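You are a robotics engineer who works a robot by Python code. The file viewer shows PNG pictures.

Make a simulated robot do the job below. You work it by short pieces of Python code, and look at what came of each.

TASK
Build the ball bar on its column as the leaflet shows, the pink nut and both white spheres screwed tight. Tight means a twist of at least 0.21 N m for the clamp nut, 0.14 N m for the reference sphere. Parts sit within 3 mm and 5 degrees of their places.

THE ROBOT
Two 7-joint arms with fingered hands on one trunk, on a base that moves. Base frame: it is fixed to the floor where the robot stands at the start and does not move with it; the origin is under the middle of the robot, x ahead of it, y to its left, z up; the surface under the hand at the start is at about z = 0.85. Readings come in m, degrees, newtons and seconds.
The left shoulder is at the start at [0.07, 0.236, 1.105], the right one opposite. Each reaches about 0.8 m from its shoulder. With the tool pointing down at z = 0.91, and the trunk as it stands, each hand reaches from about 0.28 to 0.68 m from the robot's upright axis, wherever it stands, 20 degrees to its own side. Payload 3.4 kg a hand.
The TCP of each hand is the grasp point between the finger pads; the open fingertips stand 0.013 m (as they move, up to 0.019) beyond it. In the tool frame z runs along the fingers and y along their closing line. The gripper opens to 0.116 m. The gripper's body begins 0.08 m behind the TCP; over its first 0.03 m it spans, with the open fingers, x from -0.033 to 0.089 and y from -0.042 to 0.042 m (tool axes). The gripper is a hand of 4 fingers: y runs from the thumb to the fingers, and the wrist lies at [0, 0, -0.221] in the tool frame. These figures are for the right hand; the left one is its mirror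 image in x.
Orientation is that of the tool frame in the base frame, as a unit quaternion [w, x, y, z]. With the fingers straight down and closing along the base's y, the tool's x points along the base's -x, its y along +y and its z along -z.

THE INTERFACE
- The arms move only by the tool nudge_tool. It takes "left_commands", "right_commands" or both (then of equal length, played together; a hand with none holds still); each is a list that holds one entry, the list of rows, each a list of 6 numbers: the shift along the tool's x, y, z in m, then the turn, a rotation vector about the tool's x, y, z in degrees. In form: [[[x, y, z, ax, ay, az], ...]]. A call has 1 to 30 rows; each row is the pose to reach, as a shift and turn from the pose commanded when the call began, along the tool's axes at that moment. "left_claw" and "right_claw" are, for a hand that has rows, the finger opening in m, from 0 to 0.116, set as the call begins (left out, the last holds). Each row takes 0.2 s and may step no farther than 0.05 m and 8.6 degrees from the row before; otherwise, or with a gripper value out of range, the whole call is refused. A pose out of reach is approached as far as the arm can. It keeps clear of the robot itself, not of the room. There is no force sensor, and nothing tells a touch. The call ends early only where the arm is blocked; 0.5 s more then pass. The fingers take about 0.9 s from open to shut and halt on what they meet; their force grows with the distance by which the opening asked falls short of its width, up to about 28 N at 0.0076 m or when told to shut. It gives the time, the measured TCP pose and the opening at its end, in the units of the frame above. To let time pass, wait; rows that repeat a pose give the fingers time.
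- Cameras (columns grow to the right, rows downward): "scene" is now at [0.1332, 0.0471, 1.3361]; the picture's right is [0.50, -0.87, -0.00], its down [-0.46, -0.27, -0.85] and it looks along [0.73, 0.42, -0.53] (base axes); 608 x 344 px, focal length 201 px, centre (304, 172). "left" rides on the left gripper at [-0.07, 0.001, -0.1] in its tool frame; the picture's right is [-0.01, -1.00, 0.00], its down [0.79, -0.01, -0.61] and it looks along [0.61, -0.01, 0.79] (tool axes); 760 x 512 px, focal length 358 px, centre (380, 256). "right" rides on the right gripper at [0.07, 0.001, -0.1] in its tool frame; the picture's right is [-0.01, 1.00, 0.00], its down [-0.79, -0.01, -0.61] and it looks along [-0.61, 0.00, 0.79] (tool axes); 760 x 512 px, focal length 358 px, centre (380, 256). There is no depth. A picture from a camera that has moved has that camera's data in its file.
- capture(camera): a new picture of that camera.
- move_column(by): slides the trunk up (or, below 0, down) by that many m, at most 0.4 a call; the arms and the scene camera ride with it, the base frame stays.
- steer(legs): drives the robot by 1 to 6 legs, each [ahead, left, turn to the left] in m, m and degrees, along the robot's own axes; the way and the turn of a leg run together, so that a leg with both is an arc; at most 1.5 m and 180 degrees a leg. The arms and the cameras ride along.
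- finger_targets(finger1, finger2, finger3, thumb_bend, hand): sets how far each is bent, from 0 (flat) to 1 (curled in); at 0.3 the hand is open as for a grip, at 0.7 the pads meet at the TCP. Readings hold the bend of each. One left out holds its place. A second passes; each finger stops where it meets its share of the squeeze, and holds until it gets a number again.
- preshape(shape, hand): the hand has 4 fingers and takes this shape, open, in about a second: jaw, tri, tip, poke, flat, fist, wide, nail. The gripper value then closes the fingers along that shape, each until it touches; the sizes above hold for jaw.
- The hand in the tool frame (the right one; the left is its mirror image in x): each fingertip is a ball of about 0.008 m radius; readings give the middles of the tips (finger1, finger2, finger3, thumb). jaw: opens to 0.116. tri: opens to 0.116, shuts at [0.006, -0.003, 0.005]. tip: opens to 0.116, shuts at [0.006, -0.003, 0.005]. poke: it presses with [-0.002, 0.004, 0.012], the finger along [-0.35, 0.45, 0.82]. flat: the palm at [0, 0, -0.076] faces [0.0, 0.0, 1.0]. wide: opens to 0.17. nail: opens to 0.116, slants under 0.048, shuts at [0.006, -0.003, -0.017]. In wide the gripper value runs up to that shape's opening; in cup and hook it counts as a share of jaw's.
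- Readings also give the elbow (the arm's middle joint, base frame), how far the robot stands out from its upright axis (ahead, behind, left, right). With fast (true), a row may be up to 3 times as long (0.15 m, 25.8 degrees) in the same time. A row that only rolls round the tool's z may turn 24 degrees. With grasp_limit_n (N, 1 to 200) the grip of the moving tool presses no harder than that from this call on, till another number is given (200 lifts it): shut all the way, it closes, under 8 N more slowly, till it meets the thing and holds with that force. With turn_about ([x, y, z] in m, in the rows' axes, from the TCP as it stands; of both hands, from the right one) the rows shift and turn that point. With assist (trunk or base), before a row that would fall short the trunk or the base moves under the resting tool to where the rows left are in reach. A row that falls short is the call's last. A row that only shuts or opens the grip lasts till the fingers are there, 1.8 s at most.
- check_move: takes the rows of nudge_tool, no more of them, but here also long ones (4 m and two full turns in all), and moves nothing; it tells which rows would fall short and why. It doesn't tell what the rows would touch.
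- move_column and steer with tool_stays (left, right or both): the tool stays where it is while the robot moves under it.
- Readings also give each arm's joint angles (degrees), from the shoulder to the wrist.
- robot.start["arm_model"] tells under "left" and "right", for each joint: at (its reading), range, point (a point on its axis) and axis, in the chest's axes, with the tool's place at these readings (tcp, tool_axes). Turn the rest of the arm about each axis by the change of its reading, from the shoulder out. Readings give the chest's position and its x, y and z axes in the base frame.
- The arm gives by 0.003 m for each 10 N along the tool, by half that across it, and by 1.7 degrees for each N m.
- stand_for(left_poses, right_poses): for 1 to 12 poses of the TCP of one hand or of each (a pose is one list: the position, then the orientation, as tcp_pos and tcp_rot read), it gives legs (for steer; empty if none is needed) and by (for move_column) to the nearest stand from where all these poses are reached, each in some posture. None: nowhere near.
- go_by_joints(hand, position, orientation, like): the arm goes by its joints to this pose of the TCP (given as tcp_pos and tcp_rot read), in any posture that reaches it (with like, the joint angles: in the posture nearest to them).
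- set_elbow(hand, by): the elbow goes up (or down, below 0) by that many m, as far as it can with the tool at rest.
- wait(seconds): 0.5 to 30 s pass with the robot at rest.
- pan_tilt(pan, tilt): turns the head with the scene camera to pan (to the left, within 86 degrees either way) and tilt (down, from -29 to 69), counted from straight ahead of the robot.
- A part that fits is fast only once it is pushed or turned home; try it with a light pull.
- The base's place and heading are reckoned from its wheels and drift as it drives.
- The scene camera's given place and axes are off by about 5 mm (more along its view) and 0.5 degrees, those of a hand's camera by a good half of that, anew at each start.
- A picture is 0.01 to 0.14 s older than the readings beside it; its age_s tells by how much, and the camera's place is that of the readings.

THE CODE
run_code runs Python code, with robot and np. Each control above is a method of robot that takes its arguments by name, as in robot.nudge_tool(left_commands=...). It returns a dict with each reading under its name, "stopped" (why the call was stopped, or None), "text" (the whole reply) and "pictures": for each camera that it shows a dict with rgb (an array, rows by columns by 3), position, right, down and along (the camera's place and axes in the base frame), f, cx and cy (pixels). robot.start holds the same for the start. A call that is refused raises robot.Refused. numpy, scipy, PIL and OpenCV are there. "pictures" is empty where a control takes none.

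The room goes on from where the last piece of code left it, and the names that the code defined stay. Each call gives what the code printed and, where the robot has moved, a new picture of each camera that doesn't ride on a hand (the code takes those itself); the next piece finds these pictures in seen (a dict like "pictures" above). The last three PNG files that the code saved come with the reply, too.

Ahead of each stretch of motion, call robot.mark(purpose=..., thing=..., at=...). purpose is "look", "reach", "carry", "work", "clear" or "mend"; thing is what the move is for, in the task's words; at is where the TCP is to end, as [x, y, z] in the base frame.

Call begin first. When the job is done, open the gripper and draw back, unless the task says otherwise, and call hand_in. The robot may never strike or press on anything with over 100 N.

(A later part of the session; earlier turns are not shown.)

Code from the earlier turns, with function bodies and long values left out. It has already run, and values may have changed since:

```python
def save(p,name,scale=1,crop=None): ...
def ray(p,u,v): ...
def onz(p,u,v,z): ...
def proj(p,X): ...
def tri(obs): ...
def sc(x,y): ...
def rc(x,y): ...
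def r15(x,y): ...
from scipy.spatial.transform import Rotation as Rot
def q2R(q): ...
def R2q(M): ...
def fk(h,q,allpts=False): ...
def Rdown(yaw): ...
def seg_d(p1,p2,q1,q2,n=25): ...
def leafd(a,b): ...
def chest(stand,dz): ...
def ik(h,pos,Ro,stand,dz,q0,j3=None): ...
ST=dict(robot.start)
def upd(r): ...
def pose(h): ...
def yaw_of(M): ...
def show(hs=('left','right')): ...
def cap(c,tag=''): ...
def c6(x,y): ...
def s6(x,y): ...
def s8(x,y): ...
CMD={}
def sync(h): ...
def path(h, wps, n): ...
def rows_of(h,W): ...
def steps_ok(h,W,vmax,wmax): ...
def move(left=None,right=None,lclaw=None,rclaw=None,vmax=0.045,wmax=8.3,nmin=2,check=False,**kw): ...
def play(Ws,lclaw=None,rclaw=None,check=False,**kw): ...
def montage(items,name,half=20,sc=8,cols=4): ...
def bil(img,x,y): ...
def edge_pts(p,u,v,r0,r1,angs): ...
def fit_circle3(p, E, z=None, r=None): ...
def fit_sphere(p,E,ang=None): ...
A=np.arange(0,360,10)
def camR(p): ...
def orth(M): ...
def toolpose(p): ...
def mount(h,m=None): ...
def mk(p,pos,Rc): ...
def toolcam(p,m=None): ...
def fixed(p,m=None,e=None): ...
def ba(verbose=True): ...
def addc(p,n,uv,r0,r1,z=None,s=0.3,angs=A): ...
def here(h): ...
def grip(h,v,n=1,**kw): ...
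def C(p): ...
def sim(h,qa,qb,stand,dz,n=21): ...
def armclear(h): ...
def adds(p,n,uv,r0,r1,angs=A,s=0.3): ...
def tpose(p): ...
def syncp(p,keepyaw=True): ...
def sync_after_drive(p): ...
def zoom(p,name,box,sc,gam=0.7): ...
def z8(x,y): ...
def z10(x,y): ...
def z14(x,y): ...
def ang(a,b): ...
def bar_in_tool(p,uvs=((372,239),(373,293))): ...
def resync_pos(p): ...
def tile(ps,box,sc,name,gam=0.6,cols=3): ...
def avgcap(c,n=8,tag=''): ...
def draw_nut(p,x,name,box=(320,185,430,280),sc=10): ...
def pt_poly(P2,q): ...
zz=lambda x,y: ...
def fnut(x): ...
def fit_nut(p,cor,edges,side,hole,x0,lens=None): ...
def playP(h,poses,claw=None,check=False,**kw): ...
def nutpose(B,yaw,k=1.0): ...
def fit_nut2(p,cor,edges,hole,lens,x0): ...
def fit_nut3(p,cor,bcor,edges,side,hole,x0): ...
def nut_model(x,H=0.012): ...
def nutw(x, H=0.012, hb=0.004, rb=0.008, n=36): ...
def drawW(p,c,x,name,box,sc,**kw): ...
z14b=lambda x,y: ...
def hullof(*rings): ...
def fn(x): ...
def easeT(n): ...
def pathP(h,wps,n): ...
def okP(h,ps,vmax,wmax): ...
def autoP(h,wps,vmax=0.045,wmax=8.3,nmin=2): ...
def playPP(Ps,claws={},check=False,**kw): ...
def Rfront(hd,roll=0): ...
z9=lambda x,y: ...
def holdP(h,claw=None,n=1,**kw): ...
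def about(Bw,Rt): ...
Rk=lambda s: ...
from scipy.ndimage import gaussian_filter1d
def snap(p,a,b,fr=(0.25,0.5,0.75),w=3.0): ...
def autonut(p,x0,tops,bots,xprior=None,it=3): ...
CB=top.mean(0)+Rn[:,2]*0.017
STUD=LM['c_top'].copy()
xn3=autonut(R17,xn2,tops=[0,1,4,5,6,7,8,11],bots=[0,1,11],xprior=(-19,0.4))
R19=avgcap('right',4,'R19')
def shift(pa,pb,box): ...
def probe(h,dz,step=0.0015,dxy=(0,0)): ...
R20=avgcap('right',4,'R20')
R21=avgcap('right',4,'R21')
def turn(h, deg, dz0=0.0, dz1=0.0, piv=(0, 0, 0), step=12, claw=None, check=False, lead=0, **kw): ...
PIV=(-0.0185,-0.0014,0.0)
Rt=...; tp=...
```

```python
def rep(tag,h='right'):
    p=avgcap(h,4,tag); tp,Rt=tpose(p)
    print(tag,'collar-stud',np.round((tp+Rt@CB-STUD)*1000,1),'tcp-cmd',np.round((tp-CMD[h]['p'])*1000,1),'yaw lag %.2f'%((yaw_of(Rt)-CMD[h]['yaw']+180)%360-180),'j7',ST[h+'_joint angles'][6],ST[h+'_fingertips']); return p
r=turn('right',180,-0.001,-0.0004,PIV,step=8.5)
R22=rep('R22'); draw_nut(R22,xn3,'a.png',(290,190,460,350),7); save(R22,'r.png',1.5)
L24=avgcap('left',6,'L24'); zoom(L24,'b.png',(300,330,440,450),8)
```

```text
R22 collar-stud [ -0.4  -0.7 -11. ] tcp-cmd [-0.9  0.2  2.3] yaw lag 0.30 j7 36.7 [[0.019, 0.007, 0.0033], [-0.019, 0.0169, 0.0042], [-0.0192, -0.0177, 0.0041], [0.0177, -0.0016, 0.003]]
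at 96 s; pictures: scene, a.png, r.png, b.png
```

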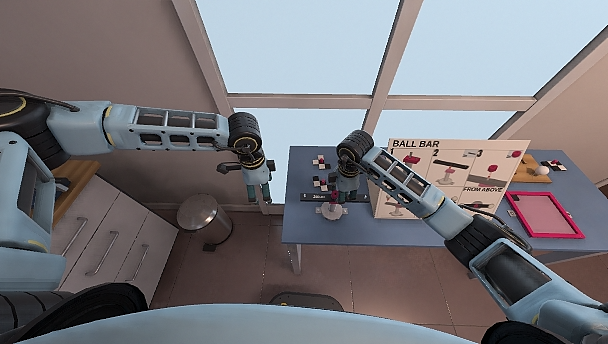

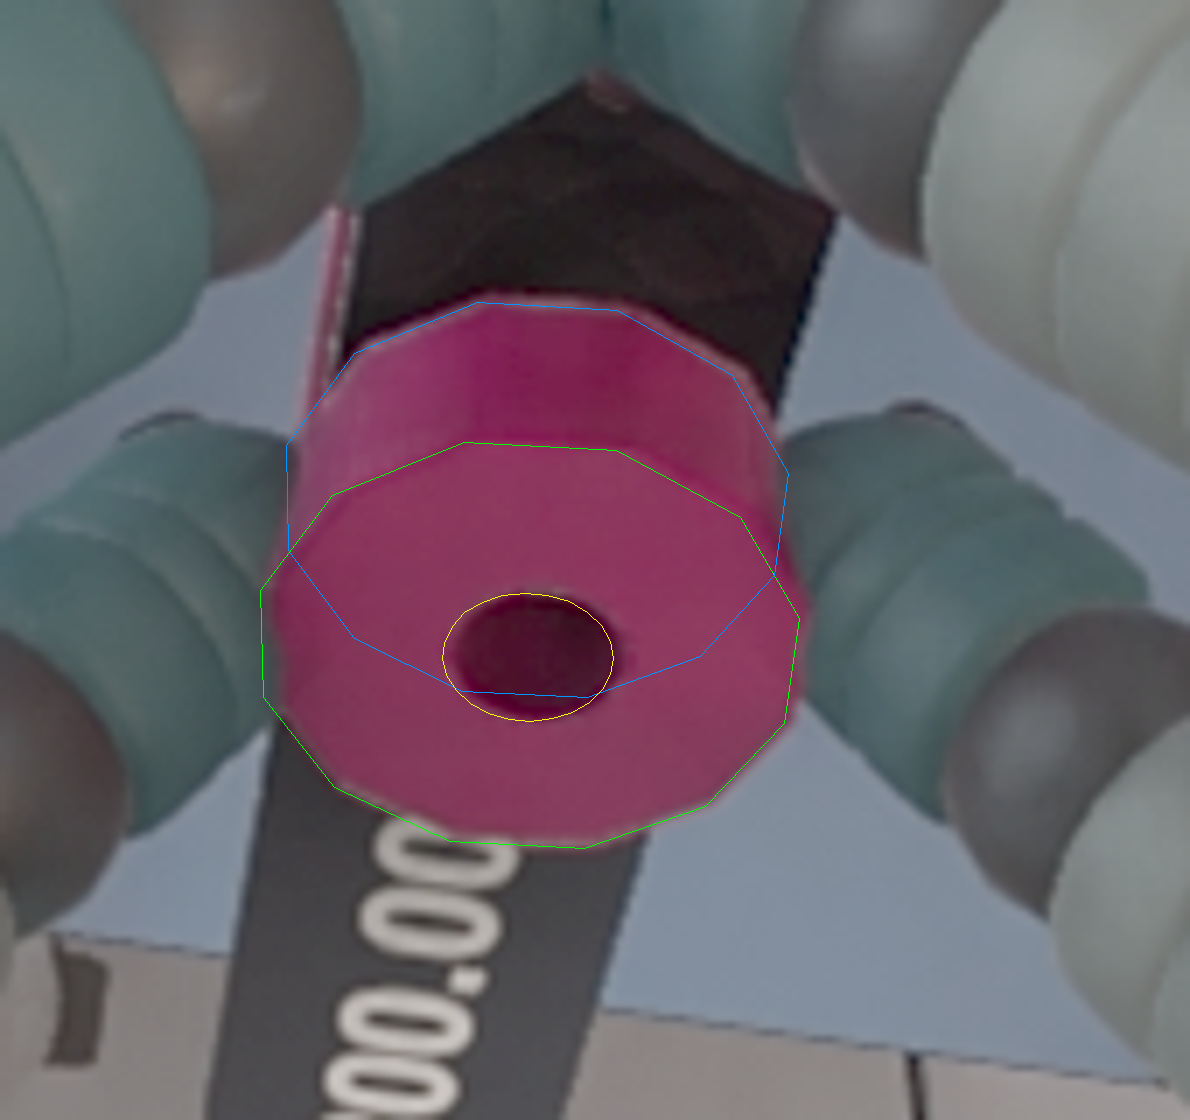

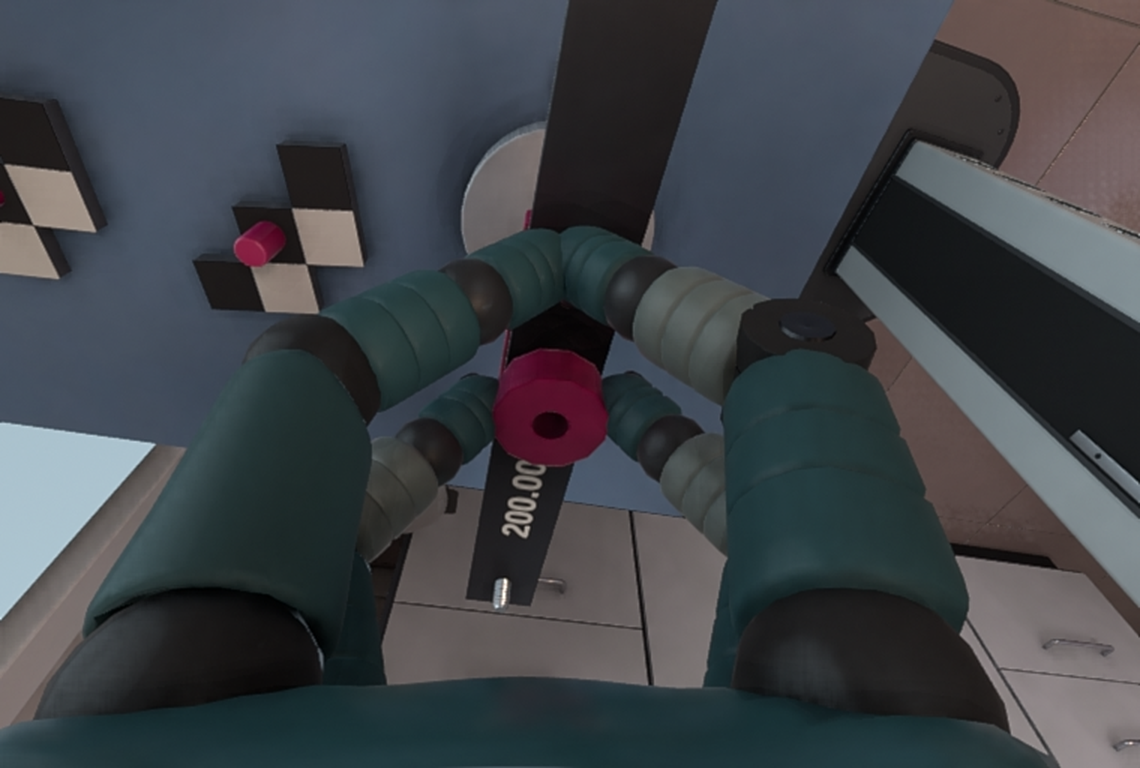

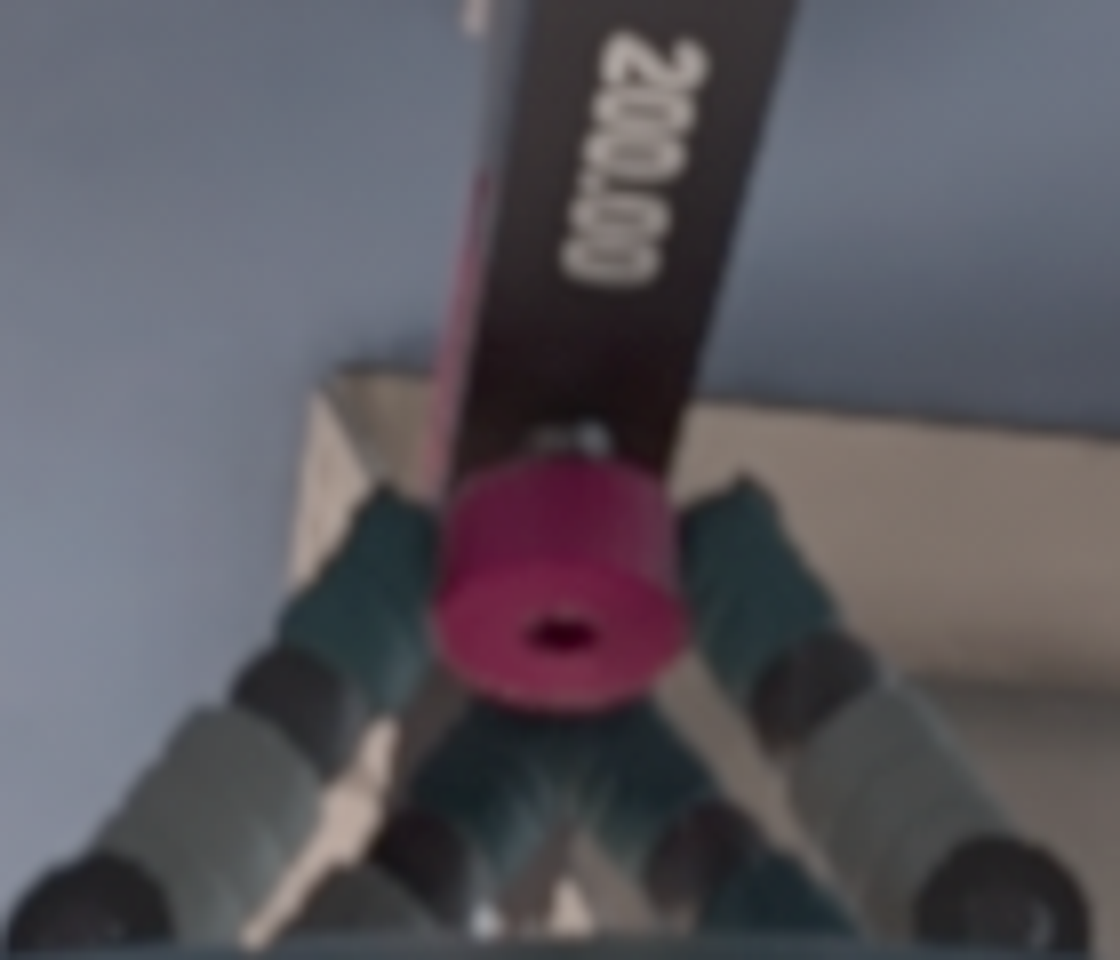

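```python
r=turn('right',128,0,0.0005,PIV,step=8.5)
R23=rep('R23'); draw_nut(R23,xn3,'a.png',(290,190,460,350),7)
L25=avgcap('left',6,'L25'); tile([L24,L25],(335,365,405,430),10,'b.png',cols=2)
print(shift(L24,L25,(361,403,379,415)),shift(L24,L25,(372,332,392,368)))
```

```text
R23 collar-stud [ -0.1  -0.5 -11.7] tcp-cmd [-0.6  1.   2.1] yaw lag 0.18 j7 164.7 [[0.019, 0.007, 0.0033], [-0.019, 0.0169, 0.0042], [-0.0185, -0.0197, 0.004], [0.0177, -0.0016, 0.003]]
(array([ -1, -12]), 0.5343359112739563) (array([0.2249, 0.2665], dtype=float32), 0.975)
at 100 s; pictures: scene, a.png, b.png
```

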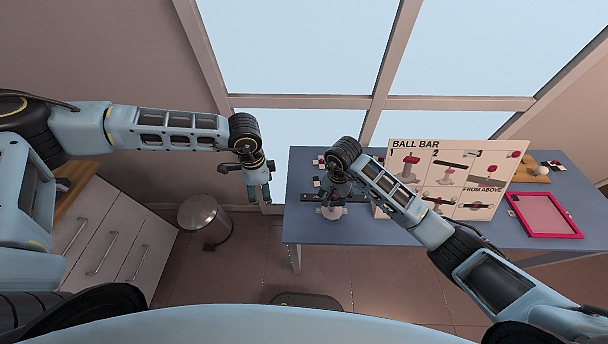

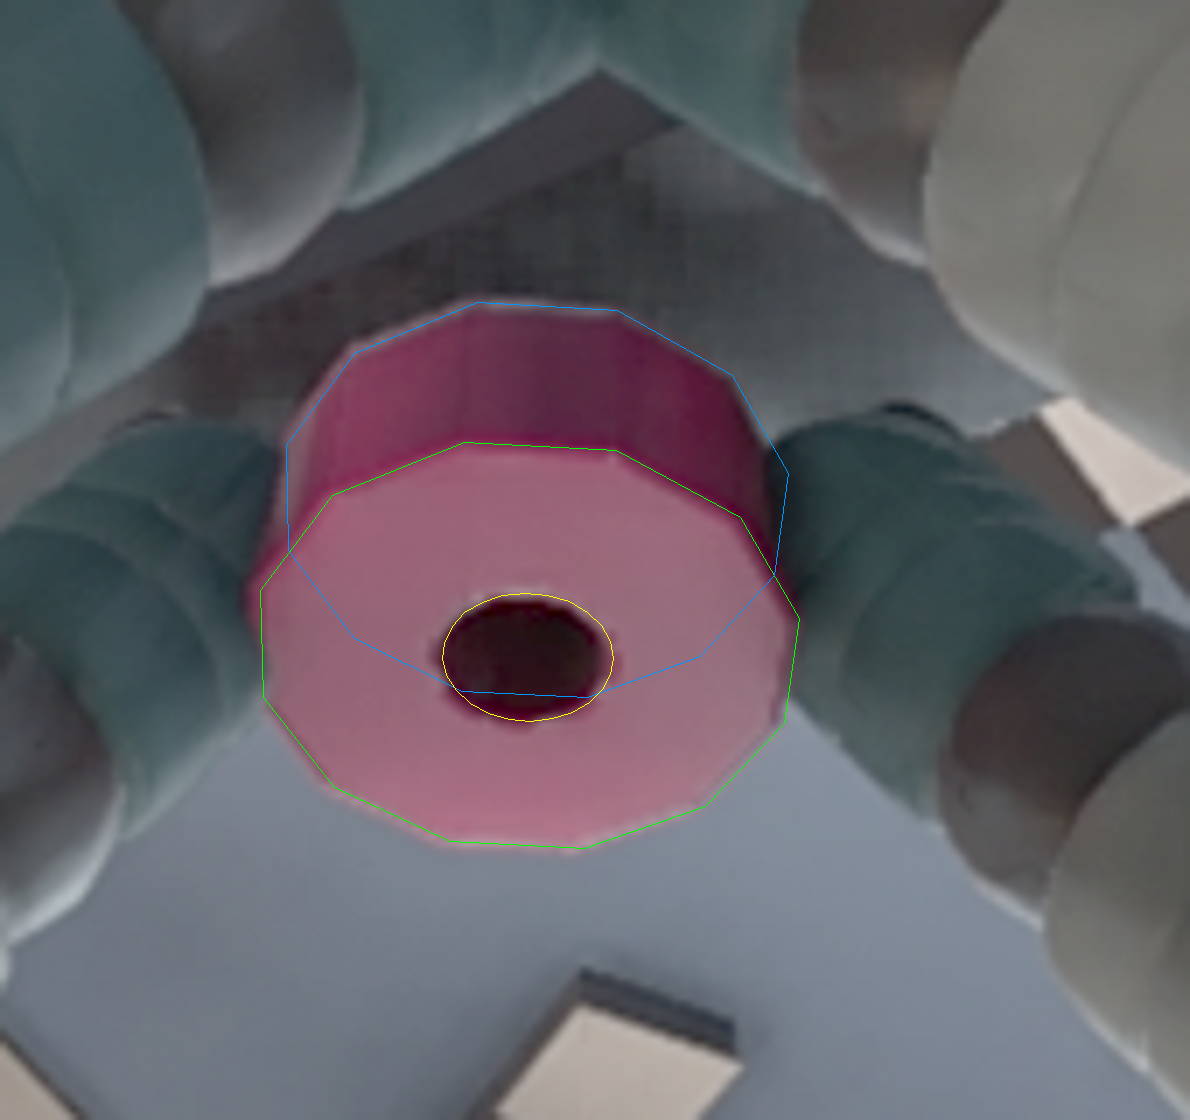

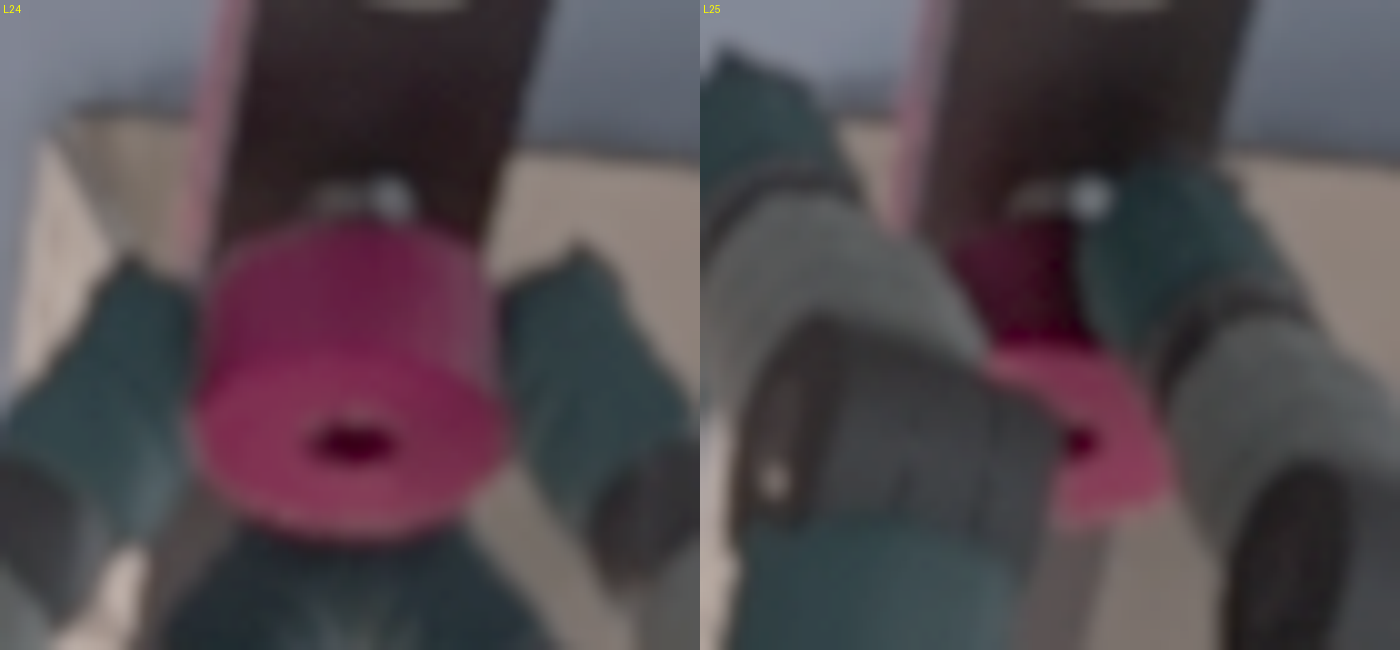

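```python
c=CMD['right']; off=np.array([-0.0004,0.0008,0.0009])
tgt=np.array([STUD[0],STUD[1],0.9797])-off
Ps=[(c['p']+[0,0,0.0004],c['R']),(c['p']+[0,0,0.001],c['R'])]+[(c['p']+(tgt-c['p'])*s+[0,0,0.001*(1-s)],c['R']) for s in (0.15,0.5,0.85,1)]
r=playPP({'right':Ps},claws={'right':0.037}); print(ST['right_tcp_pos'])
r=turn('right',-320,step=23.5,claw=0.022); show(['right'])
R24=avgcap('right',4,'R24'); save(R24,'r.png',2); tp,Rt=tpose(R24); print('tcp-stud',(tp-STUD)*1000,(tp-CMD['right']['p'])*1000,yaw_of(Rt),CMD['right']['yaw'])
def nut_z(p,rr=(8,18)):
    c=fixed(p); uv=proj(c,[STUD[0],STUD[1],0.981]); E=edge_pts(p,*uv,*rr,A); o=fit_circle3(c,E,0.981)
    d=ray(c,*o[0]); w=STUD[:2]-c['position'][:2]; t=(w@d[:2])/(d[:2]@d[:2]); X=c['position']+t*d
    return X,o
print(nut_z(R24))
```

```text
[0.5288, 0.7807, 0.9801]
right [0.5285 0.7795 0.9799] yaw -62.9 z [ 0.0038  0.0024 -1.    ] gap 0.0221 q [69.9, 26.7, -94.2, 92.2, -109.0, 77.6, -139.4] elb [0.3875, 0.5146, 1.2751]
base [0.0769, 0.8496, -0.3] chest [0.0834, 0.8523, 1.3657] t 105.7
tcp-stud [-0.1737  0.2952  3.1222] [-0.5737  1.0952  0.9042] -62.902677120480845 297.0
(array([0.5271, 0.7776, 0.9832]), (array([365.1195, 242.6127]), np.float64(0.0046081265317801465), np.float64(0.34272974885637747)))
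at 106 s; pictures: scene, r.png
```

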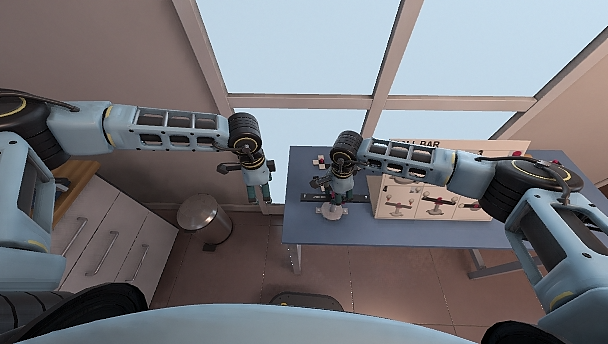

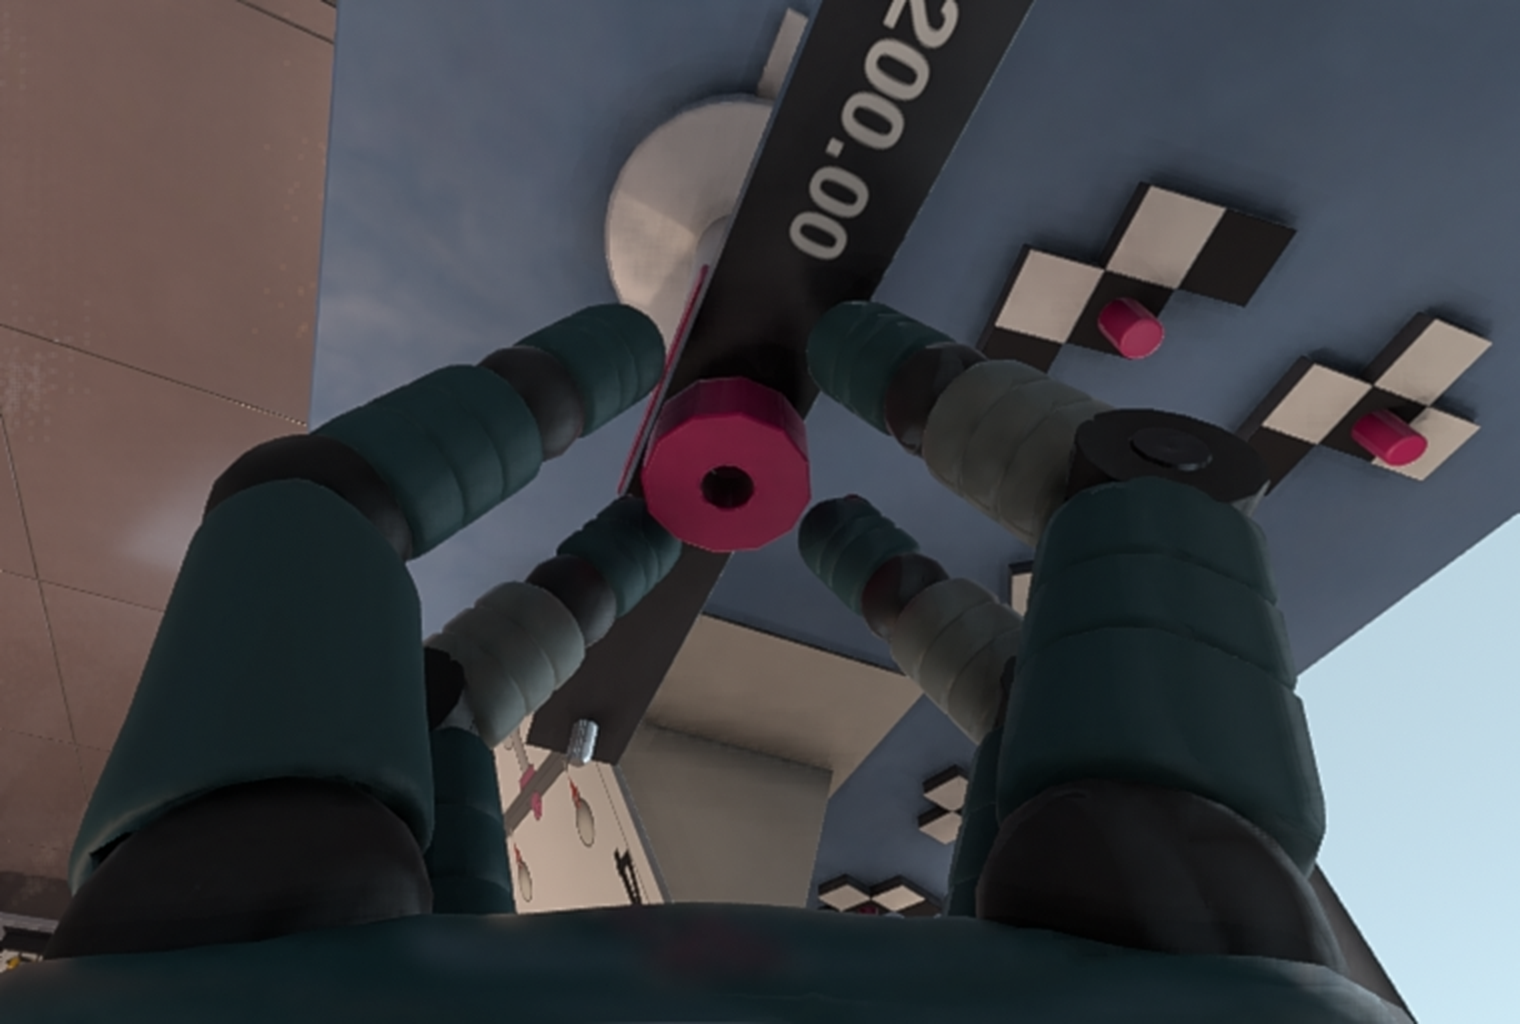

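```python
def findnut(p,x0,tops=range(12),bots=(0,1,10,11),xprior=None):
    t=toolcam(p); best=None
    for sp in range(-15,15,3):
        x=np.array([*x0,0,0,sp],float); top,bot,Rn=nut_model(x); T=np.array([proj(t,X) for X in top])
        Q=[]
        for i in tops:
            d=T[(i+1)%12]-T[i]; n=np.array([-d[1],d[0]])/np.linalg.norm(d); q=snap(p,T[i],T[(i+1)%12],fr=(0.1,0.5,0.9),w=4); e=[(a-T[i])@n for a,g in q]; Q.append(min(abs(e[0]-e[2]),2)+min(abs(e[0]+e[2]-2*e[1]),2))
        if best is None or np.mean(Q)<best[0]: best=(np.mean(Q),x)
    return autonut(p,best[1],tops=list(tops),bots=list(bots),xprior=xprior)
x24=findnut(R24,[0,-1.4,-3]); draw_nut(R24,x24,'b.png',(300,170,440,300),8)
print('nut top world',tp+Rt@(x24[:3]/1000))
c=CMD['right']; r=playPP({'right':[(c['p']+c['R']@[0,-0.0009,0],c['R'])]},claws={'right':0.0})
r=holdP('right',n=2); print(ST['right_fingertips'],ST['clock'])
R25=avgcap('right',4,'R25')
try:
    r=turn('right',300,0.0002,0.0018,step=20)
except robot.Refused as ex:
    print(ex); r=turn('right',300,0.0,0.0,step=20)
R26=avgcap('right',4,'R26'); tp,Rt=tpose(R26); print('tcp-stud',(tp-STUD)*1000,(tp-CMD['right']['p'])*1000,yaw_of(Rt),CMD['right']['yaw'],ST['right_joint angles'],ST['right_fingertips'])
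tile([R25,R26],(300,140,440,310),6,'a.png',cols=2)
```

```text
[-0.25 -1.43 -4.62 -0.23  2.36  9.02] 49.6 [0.2 0.1 0.3 0.6 0.3 1.3]
nut top world [0.5266 0.7774 0.9843]
[[0.0192, 0.0058, 0.0046], [-0.0185, 0.0053, 0.0033], [-0.0189, -0.0052, 0.002], [0.0196, -0.0033, 0.0045]] 107.9
tcp-stud [0.4133 1.0936 1.1938] [0.8152 2.3022 0.7758] -3.0557699000453393 -3.000000000000057 [38.9, 18.8, -55.6, 92.3, -138.2, 99.9, 146.2] [[0.0192, 0.0058, 0.0046], [-0.0185, 0.0053, 0.0033], [-0.0189, -0.0052, 0.002], [0.0196, -0.0033, 0.0045]]
at 112 s; pictures: scene, b.png, a.png
```

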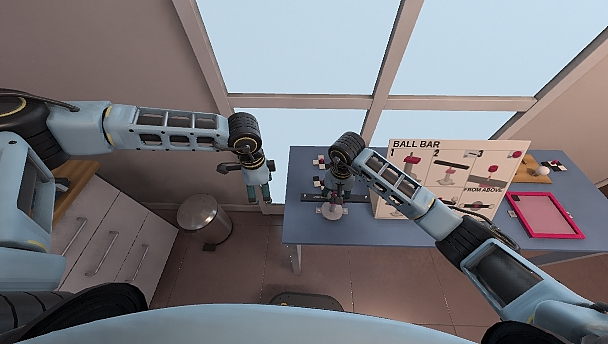

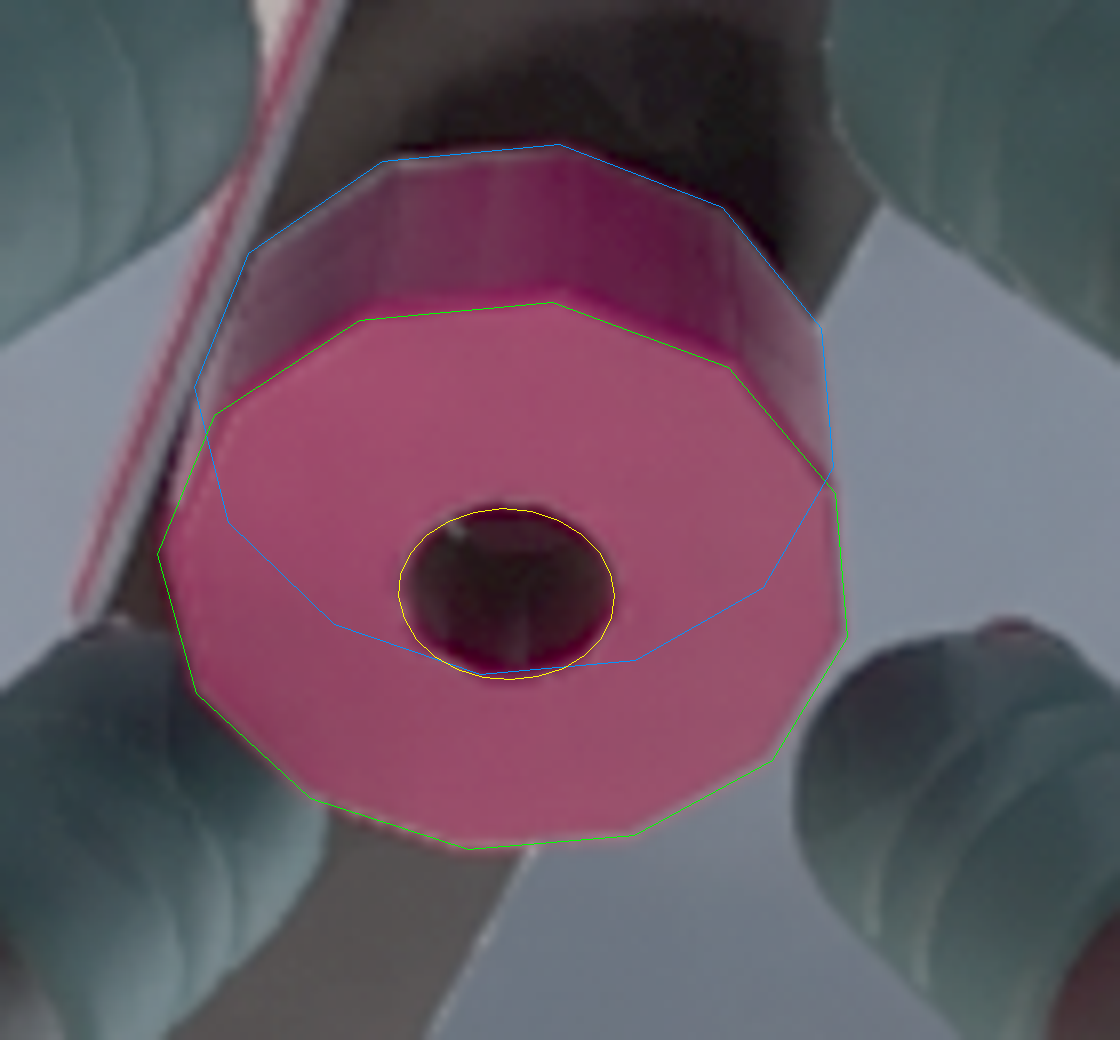

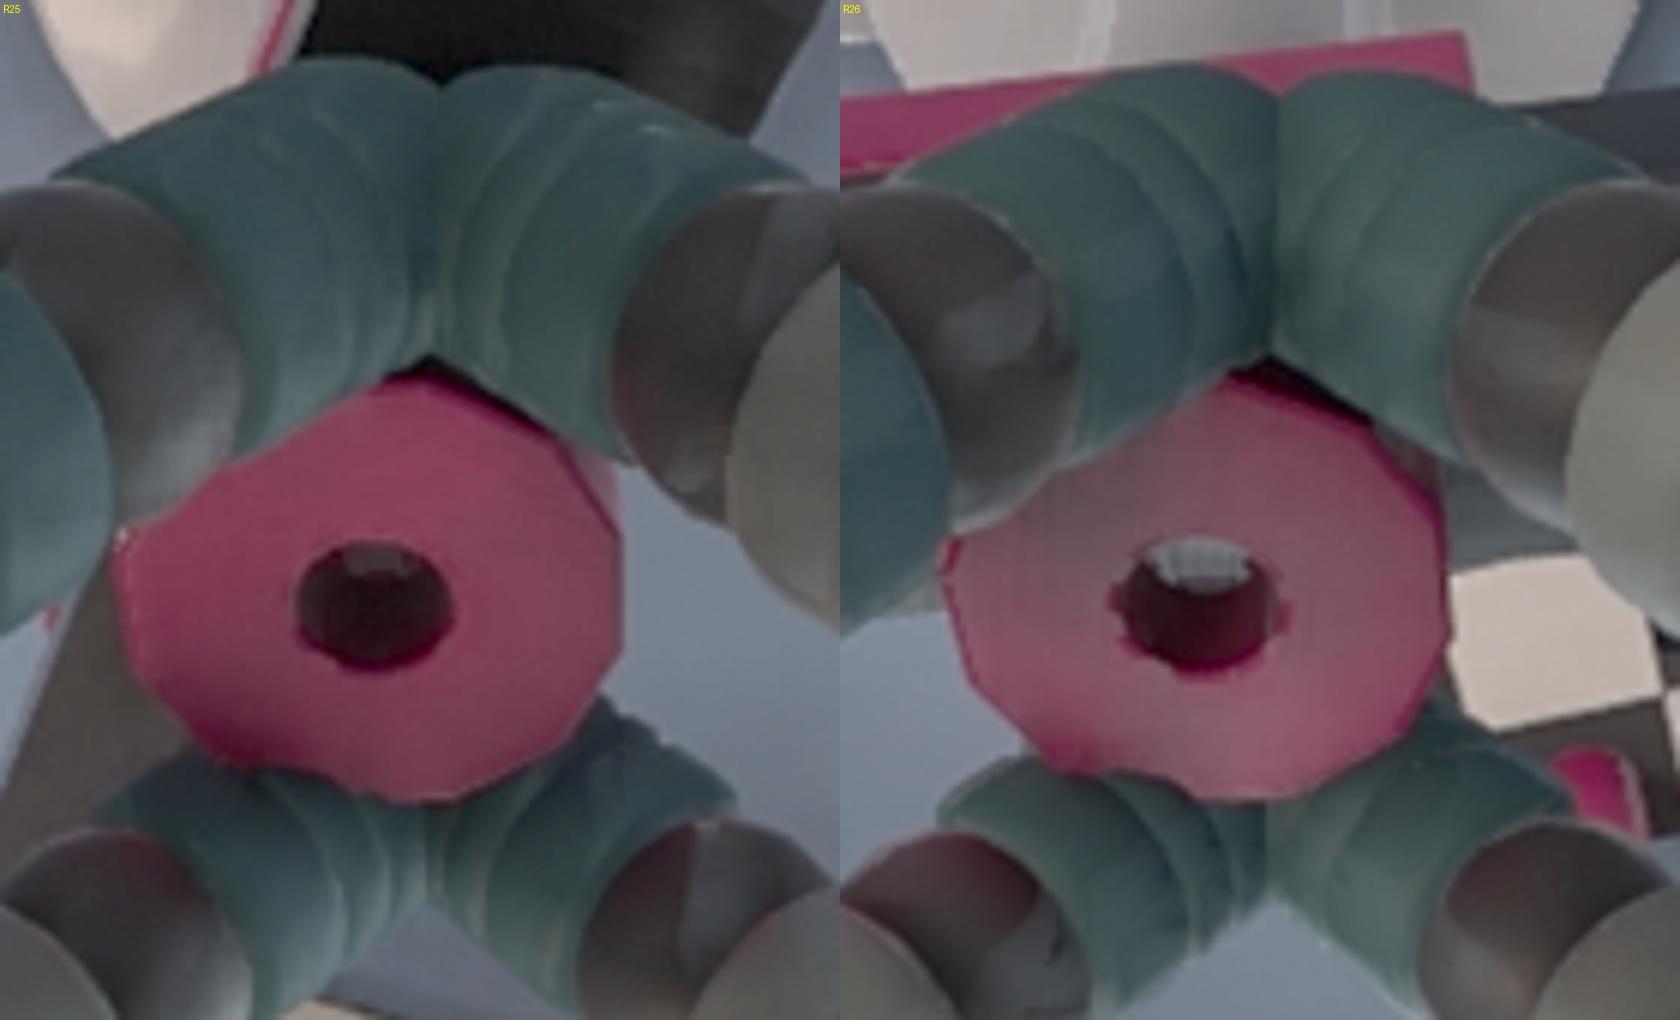

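```python
def turn2(h,deg,d0=(0,0,0),d1=(0,0,0),step=20,claw=None,lead=0,**kw):
    # roll about the tool's z with small shifts given in the base frame (d0 at the start, d1 at the end)
    n=2
    while np.abs(np.diff(np.r_[0,easeT(n)])*deg).max()>step: n+=1
    c=CMD[h]; d0=np.array(d0,float); d1=np.array(d1,float)
    rows=[[*map(float,c['R'].T@d0),0.,0.,0.]]*lead+[[*map(float,c['R'].T@(d0+(d1-d0)*s)),0.,0.,float(deg*s)] for s in easeT(n)]
    args={h+'_commands':[rows]}
    if claw is not None: args[h+'_claw']=claw
    r=upd(robot.nudge_tool(**args,**kw))
    CMD[h]=dict(p=c['p']+d1,R=c['R']@Rot.from_euler('z',deg,degrees=True).as_matrix(),yaw=c['yaw']-deg); return r
def st(tag,h='right',ref=None):
    p=avgcap(h,4,tag); tp,Rt=tpose(p); ref=STUD if ref is None else ref
    print(tag,'tcp-ref',np.round((tp-ref)*1000,1),'tcp-cmd',np.round((tp-CMD[h]['p'])*1000,1),'yaw %.1f lag %.2f'%(CMD[h]['yaw'],(yaw_of(Rt)-CMD[h]['yaw']+180)%360-180),'q',ST[h+'_joint angles'],'tips y',[t[1] for t in ST[h+'_fingertips']],'t',ST['clock']); return p
r=turn2('right',-315,(0,0,0),(0,-0.0008,0.0008),step=23.5,claw=0.022,lead=2); R27=st('R27')
r=holdP('right',0.0); R28=st('R28')
r=turn2('right',315,(0,0,-0.0002),(0,-0.0005,-0.0016),step=20); R29=st('R29')
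tile([R27,R28,R29],(300,140,440,310),4,'a.png',cols=3)
```

```text
R27 tcp-ref [ 0.3 -0.2  1.5] tcp-cmd [0.7 1.8 0.3] yaw 312.0 lag -0.16 q [71.6, 26.8, -96.5, 92.3, -107.7, 76.1, -153.7] tips y [0.0188, 0.0192, -0.0194, -0.0189] t 116.9
R28 tcp-ref [ 0.4 -1.2  0.8] tcp-cmd [ 0.8  0.9 -0.4] yaw 312.0 lag 0.19 q [71.6, 26.8, -96.5, 92.3, -107.7, 76.1, -154.0] tips y [0.0058, 0.0038, -0.0029, -0.0042] t 118.4
R29 tcp-ref [ 0.2 -0.8  0.5] tcp-cmd [0.6 1.8 0.9] yaw -3.0 lag 0.12 q [38.7, 19.1, -55.3, 92.2, -138.0, 99.9, 145.6] tips y [0.0042, 0.0044, -0.0009, -0.0032] t 122.7
at 123 s; pictures: scene, a.png
```

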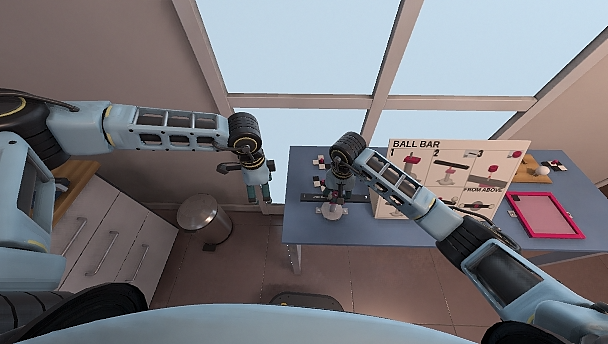

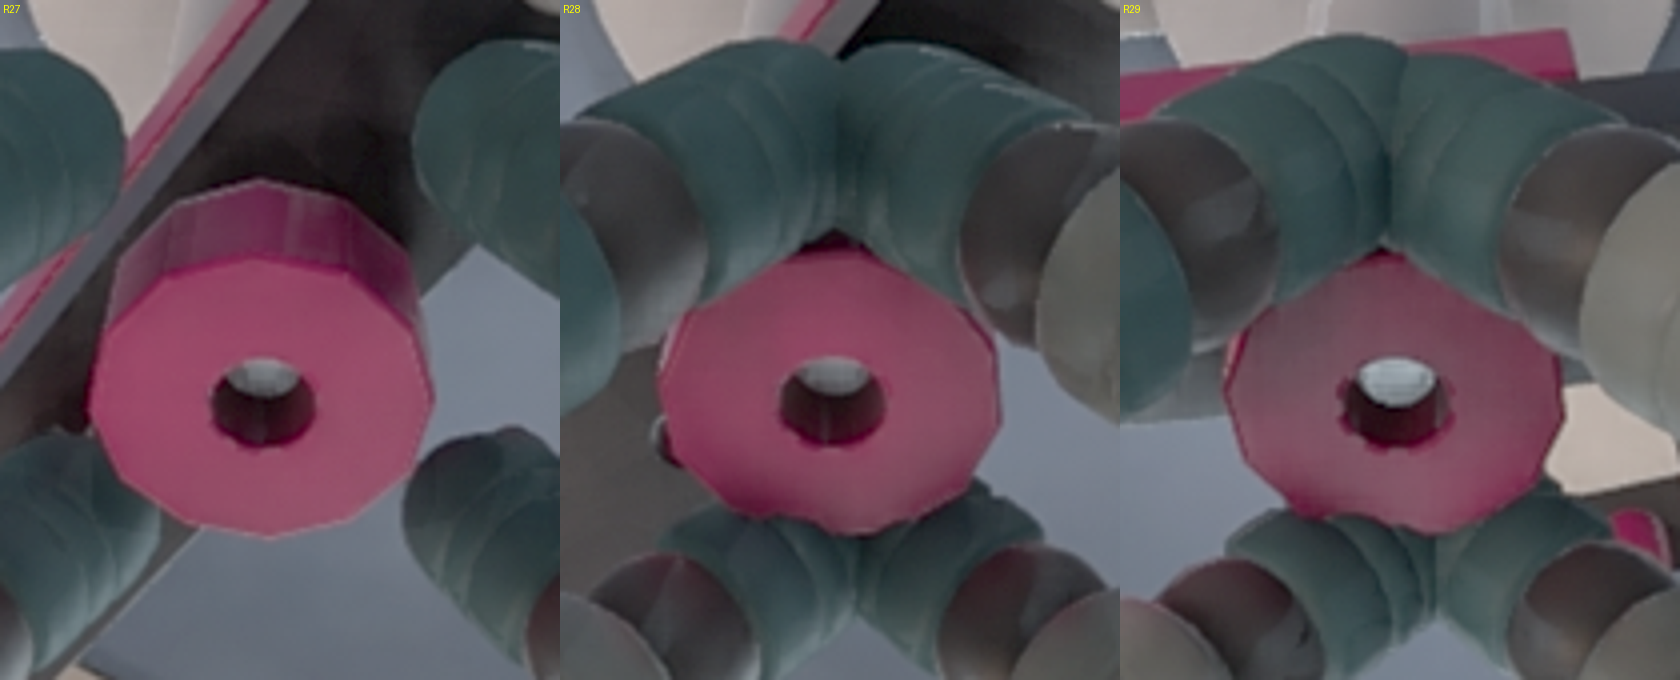

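```python
def depth(p,guess):
    t=toolcam(p)
    E=edge_pts(p,*guess,9,17,np.r_[-10:191:8]); o=fit_circle3(t,E,-0.004,r=None); hc=o[0]; Xh=onz(t,*hc,-0.004)
    # far edge of the stud's flat top along the middle column
    vs=np.arange(hc[1]-7,hc[1]+8,0.1); g=np.mean([bil(p['rgbf'],np.full_like(vs,hc[0]+du),vs)[:,1] for du in(-1.5,0,1.5)],axis=0)
    dg=gaussian_filter1d(g,5,order=1,mode='nearest'); ve=vs[np.argmin(dg)]
    ds=np.arange(0,0.009,0.00002); vv=np.array([proj(t,Xh+[-0.003,0,d])[1] for d in ds])
    return np.round(hc,1),round(o[1]*1000,2),round(ve,1),'depth mm',round(ds[np.argmin(np.abs(vv-ve))]*1000,2)
for p,g in ((R25,(362.5,241)),(R26,(360,241)),(R27,(365.7,241)),(R28,(368,240.5)),(R29,(369,241))): print(p['tag'],depth(p,g))
tile([R28,R29],(315,190,425,290),8,'a.png',cols=2)
```

```text
R25 (array([362.3, 241.5]), np.float64(4.28), np.float64(235.1), 'depth mm', np.float64(8.18))
R26 (array([359.7, 241.1]), np.float64(4.49), np.float64(236.1), 'depth mm', np.float64(7.34))
R27 (array([365.8, 241.7]), np.float64(4.27), np.float64(238.9), 'depth mm', np.float64(5.98))
R28 (array([368.1, 241.4]), np.float64(4.3), np.float64(238.3), 'depth mm', np.float64(6.16))
R29 (array([368.7, 241.2]), np.float64(4.48), np.float64(241.1), 'depth mm', np.float64(4.38))
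at 123 s; pictures: a.png
```

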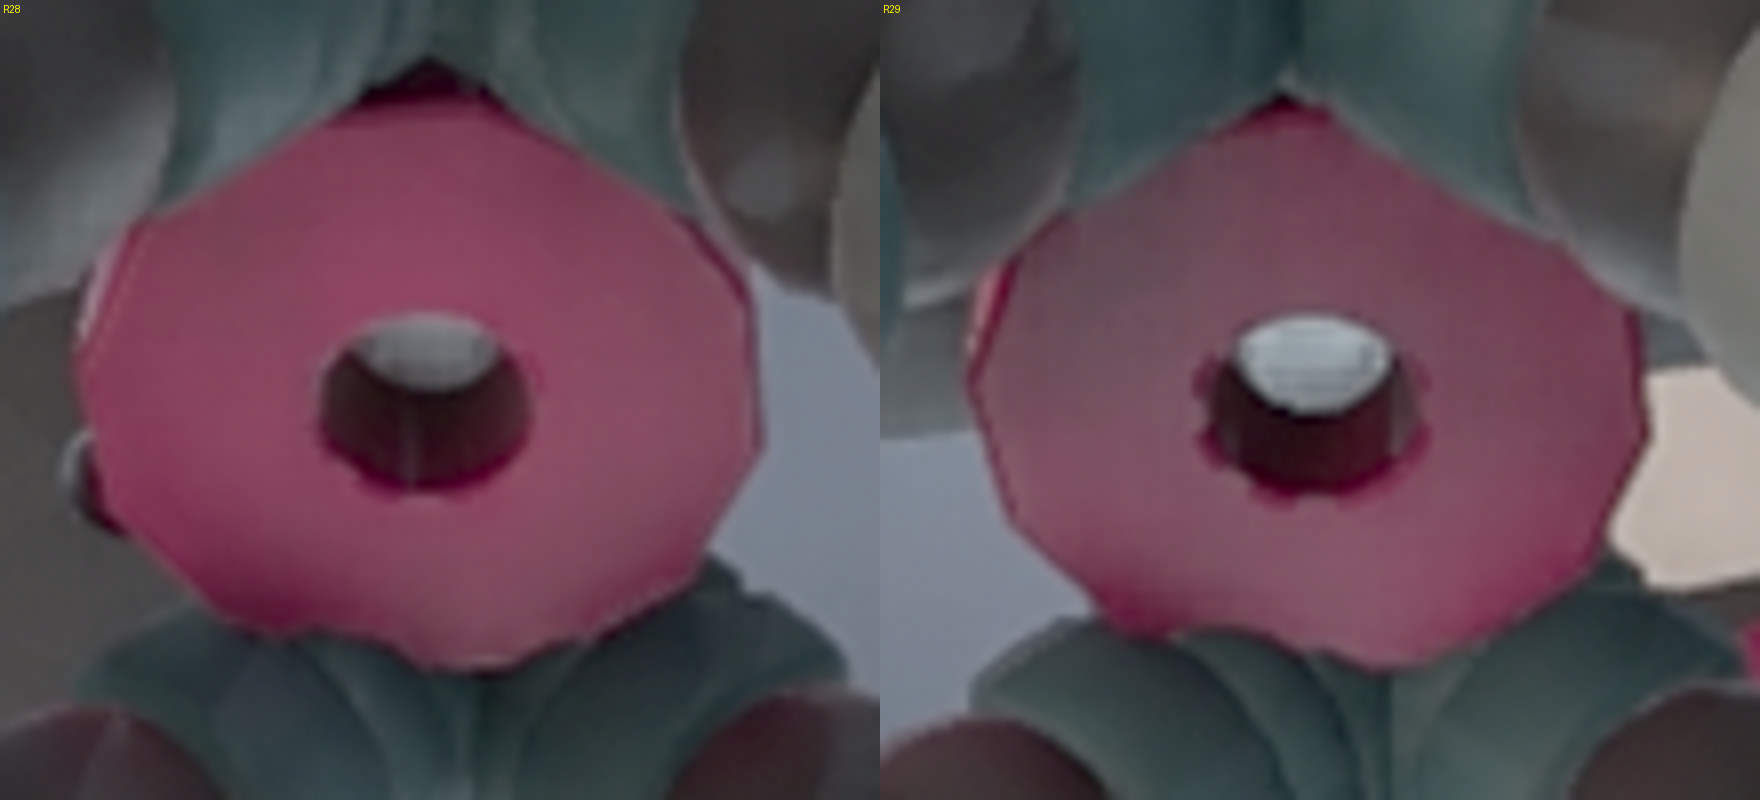

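```python
r=turn2('right',-315,(0,0,0),(0,0.0003,0.0012),step=23.5,claw=0.022,lead=2); R30=st('R30')
r=holdP('right',0.0); R31=st('R31')
r=turn2('right',315,(0,0,-0.0002),(0,-0.0003,-0.0015),step=20); R32=st('R32')
for p in (R30,R31,R32): print(p['tag'],depth(p,(368,238)))
tile([R30,R31,R32],(300,140,440,310),4,'a.png',cols=3)
```

```text
R30 tcp-ref [-0.1 -1.   1.8] tcp-cmd [0.3 1.2 1. ] yaw 312.0 lag 0.17 q [71.0, 26.8, -95.6, 92.3, -108.1, 76.8, -154.3] tips y [0.0183, 0.0187, -0.0185, -0.02] t 127.7
R31 tcp-ref [ 0.1 -0.3  0.4] tcp-cmd [ 0.5  1.9 -0.4] yaw 312.0 lag 0.19 q [71.0, 26.7, -95.6, 92.1, -108.1, 76.8, -154.3] tips y [0.0027, 0.0034, -0.0017, -0.0041] t 129.3
R32 tcp-ref [-0.6 -1.3 -0.1] tcp-cmd [-0.2  1.3  0.6] yaw -3.0 lag -0.00 q [39.3, 19.3, -56.1, 92.1, -137.5, 99.5, 146.2] tips y [0.0027, 0.0054, -0.0006, -0.0041] t 133.7
R30 (array([366.2, 240.2]), np.float64(4.19), np.float64(239.3), 'depth mm', np.float64(4.88))
R31 (array([365.3, 239.7]), np.float64(4.19), np.float64(238.8), 'depth mm', np.float64(4.9))
R32 (array([367.9, 237.8]), np.float64(4.6), np.float64(240.2), 'depth mm', np.float64(3.0))
at 134 s; pictures: scene, a.png
```

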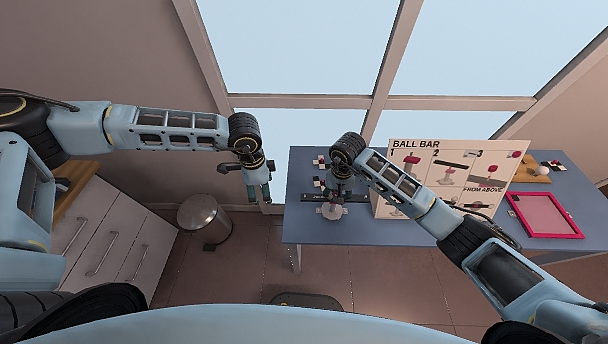

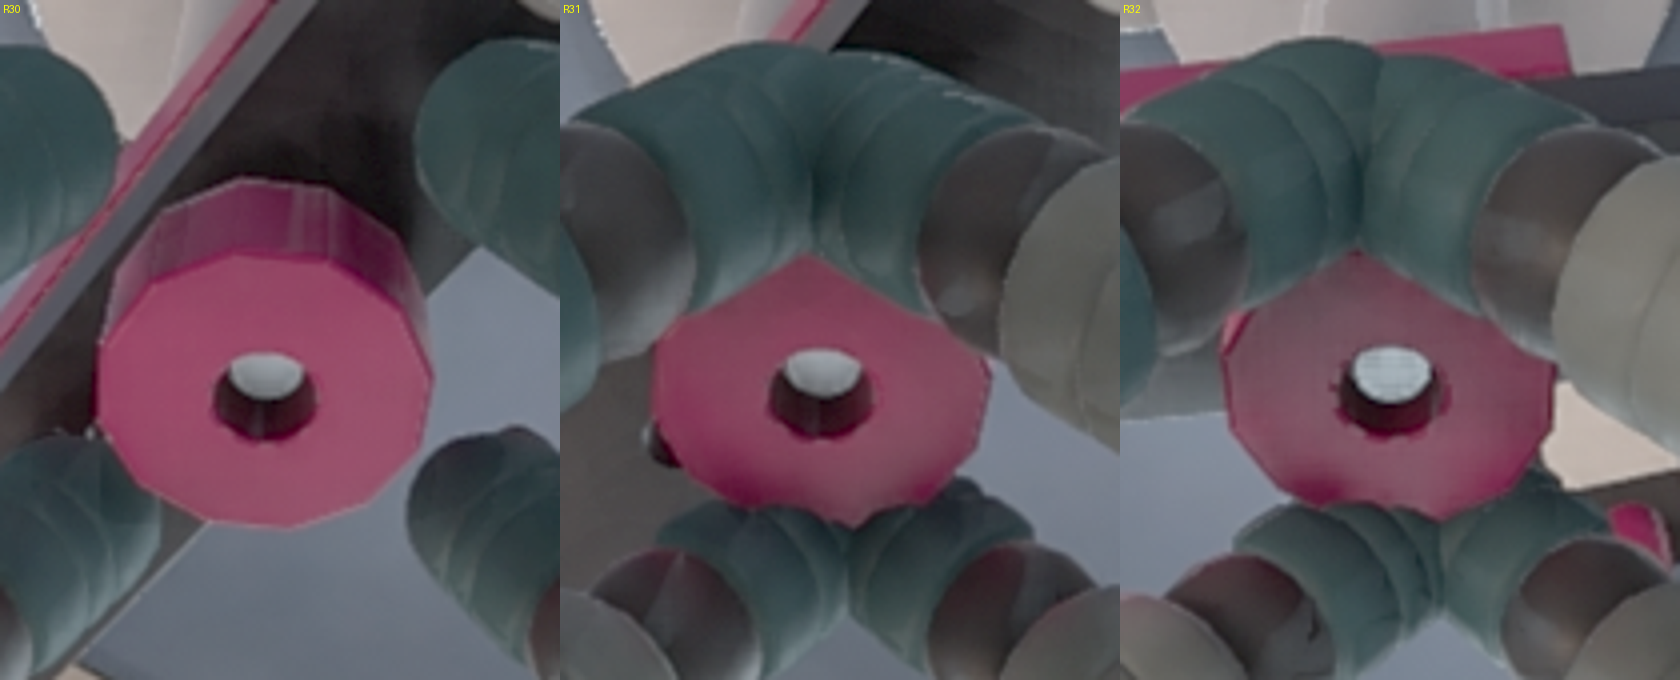

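```python
r=turn2('right',-315,(0,0,0),(0,0.0004,0.0011),step=23.5,claw=0.022,lead=2); R33=st('R33')
L26=avgcap('left',8,'L26')
r=holdP('right',0.0); R34=st('R34')
r=turn2('right',135,(0,0,-0.0001),(0,-0.0001,-0.0005),step=20); R35=st('R35')
for p in (R33,R34,R35): print(p['tag'],depth(p,(368,238)))
tile([R33,R34,R35],(300,140,440,310),4,'a.png',cols=3); tile([L24,L26],(335,365,405,430),10,'b.png',cols=2)
```

```text
R33 tcp-ref [-1.3 -0.2  1.3] tcp-cmd [-0.9  1.9  0.9] yaw 312.0 lag 0.27 q [71.4, 27.0, -96.3, 92.6, -108.0, 76.0, -153.9] tips y [0.0192, 0.0185, -0.0192, -0.0197] t 138.5
R34 tcp-ref [ 1.  -1.2  0.9] tcp-cmd [1.4 0.9 0.5] yaw 312.0 lag 0.03 q [71.4, 27.0, -96.3, 92.6, -108.1, 76.1, -153.7] tips y [0.0037, 0.0037, -0.0019, -0.0032] t 140.4
R35 tcp-ref [-0.4 -1.2  0.8] tcp-cmd [-0.   1.   0.9] yaw 177.0 lag -0.11 q [61.3, 26.7, -83.8, 92.1, -115.9, 84.1, -22.0] tips y [0.0037, 0.0037, -0.0019, -0.0026] t 142.9
R33 (array([367.8, 240.4]), np.float64(4.13), np.float64(241.4), 'depth mm', np.float64(3.76))
R34 (array([367.2, 238. ]), np.float64(4.19), np.float64(239.2), 'depth mm', np.float64(3.7))
R35 (array([367.7, 237.4]), np.float64(4.19), np.float64(239.2), 'depth mm', np.float64(3.36))
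at 143 s; pictures: scene, a.png, b.png
```

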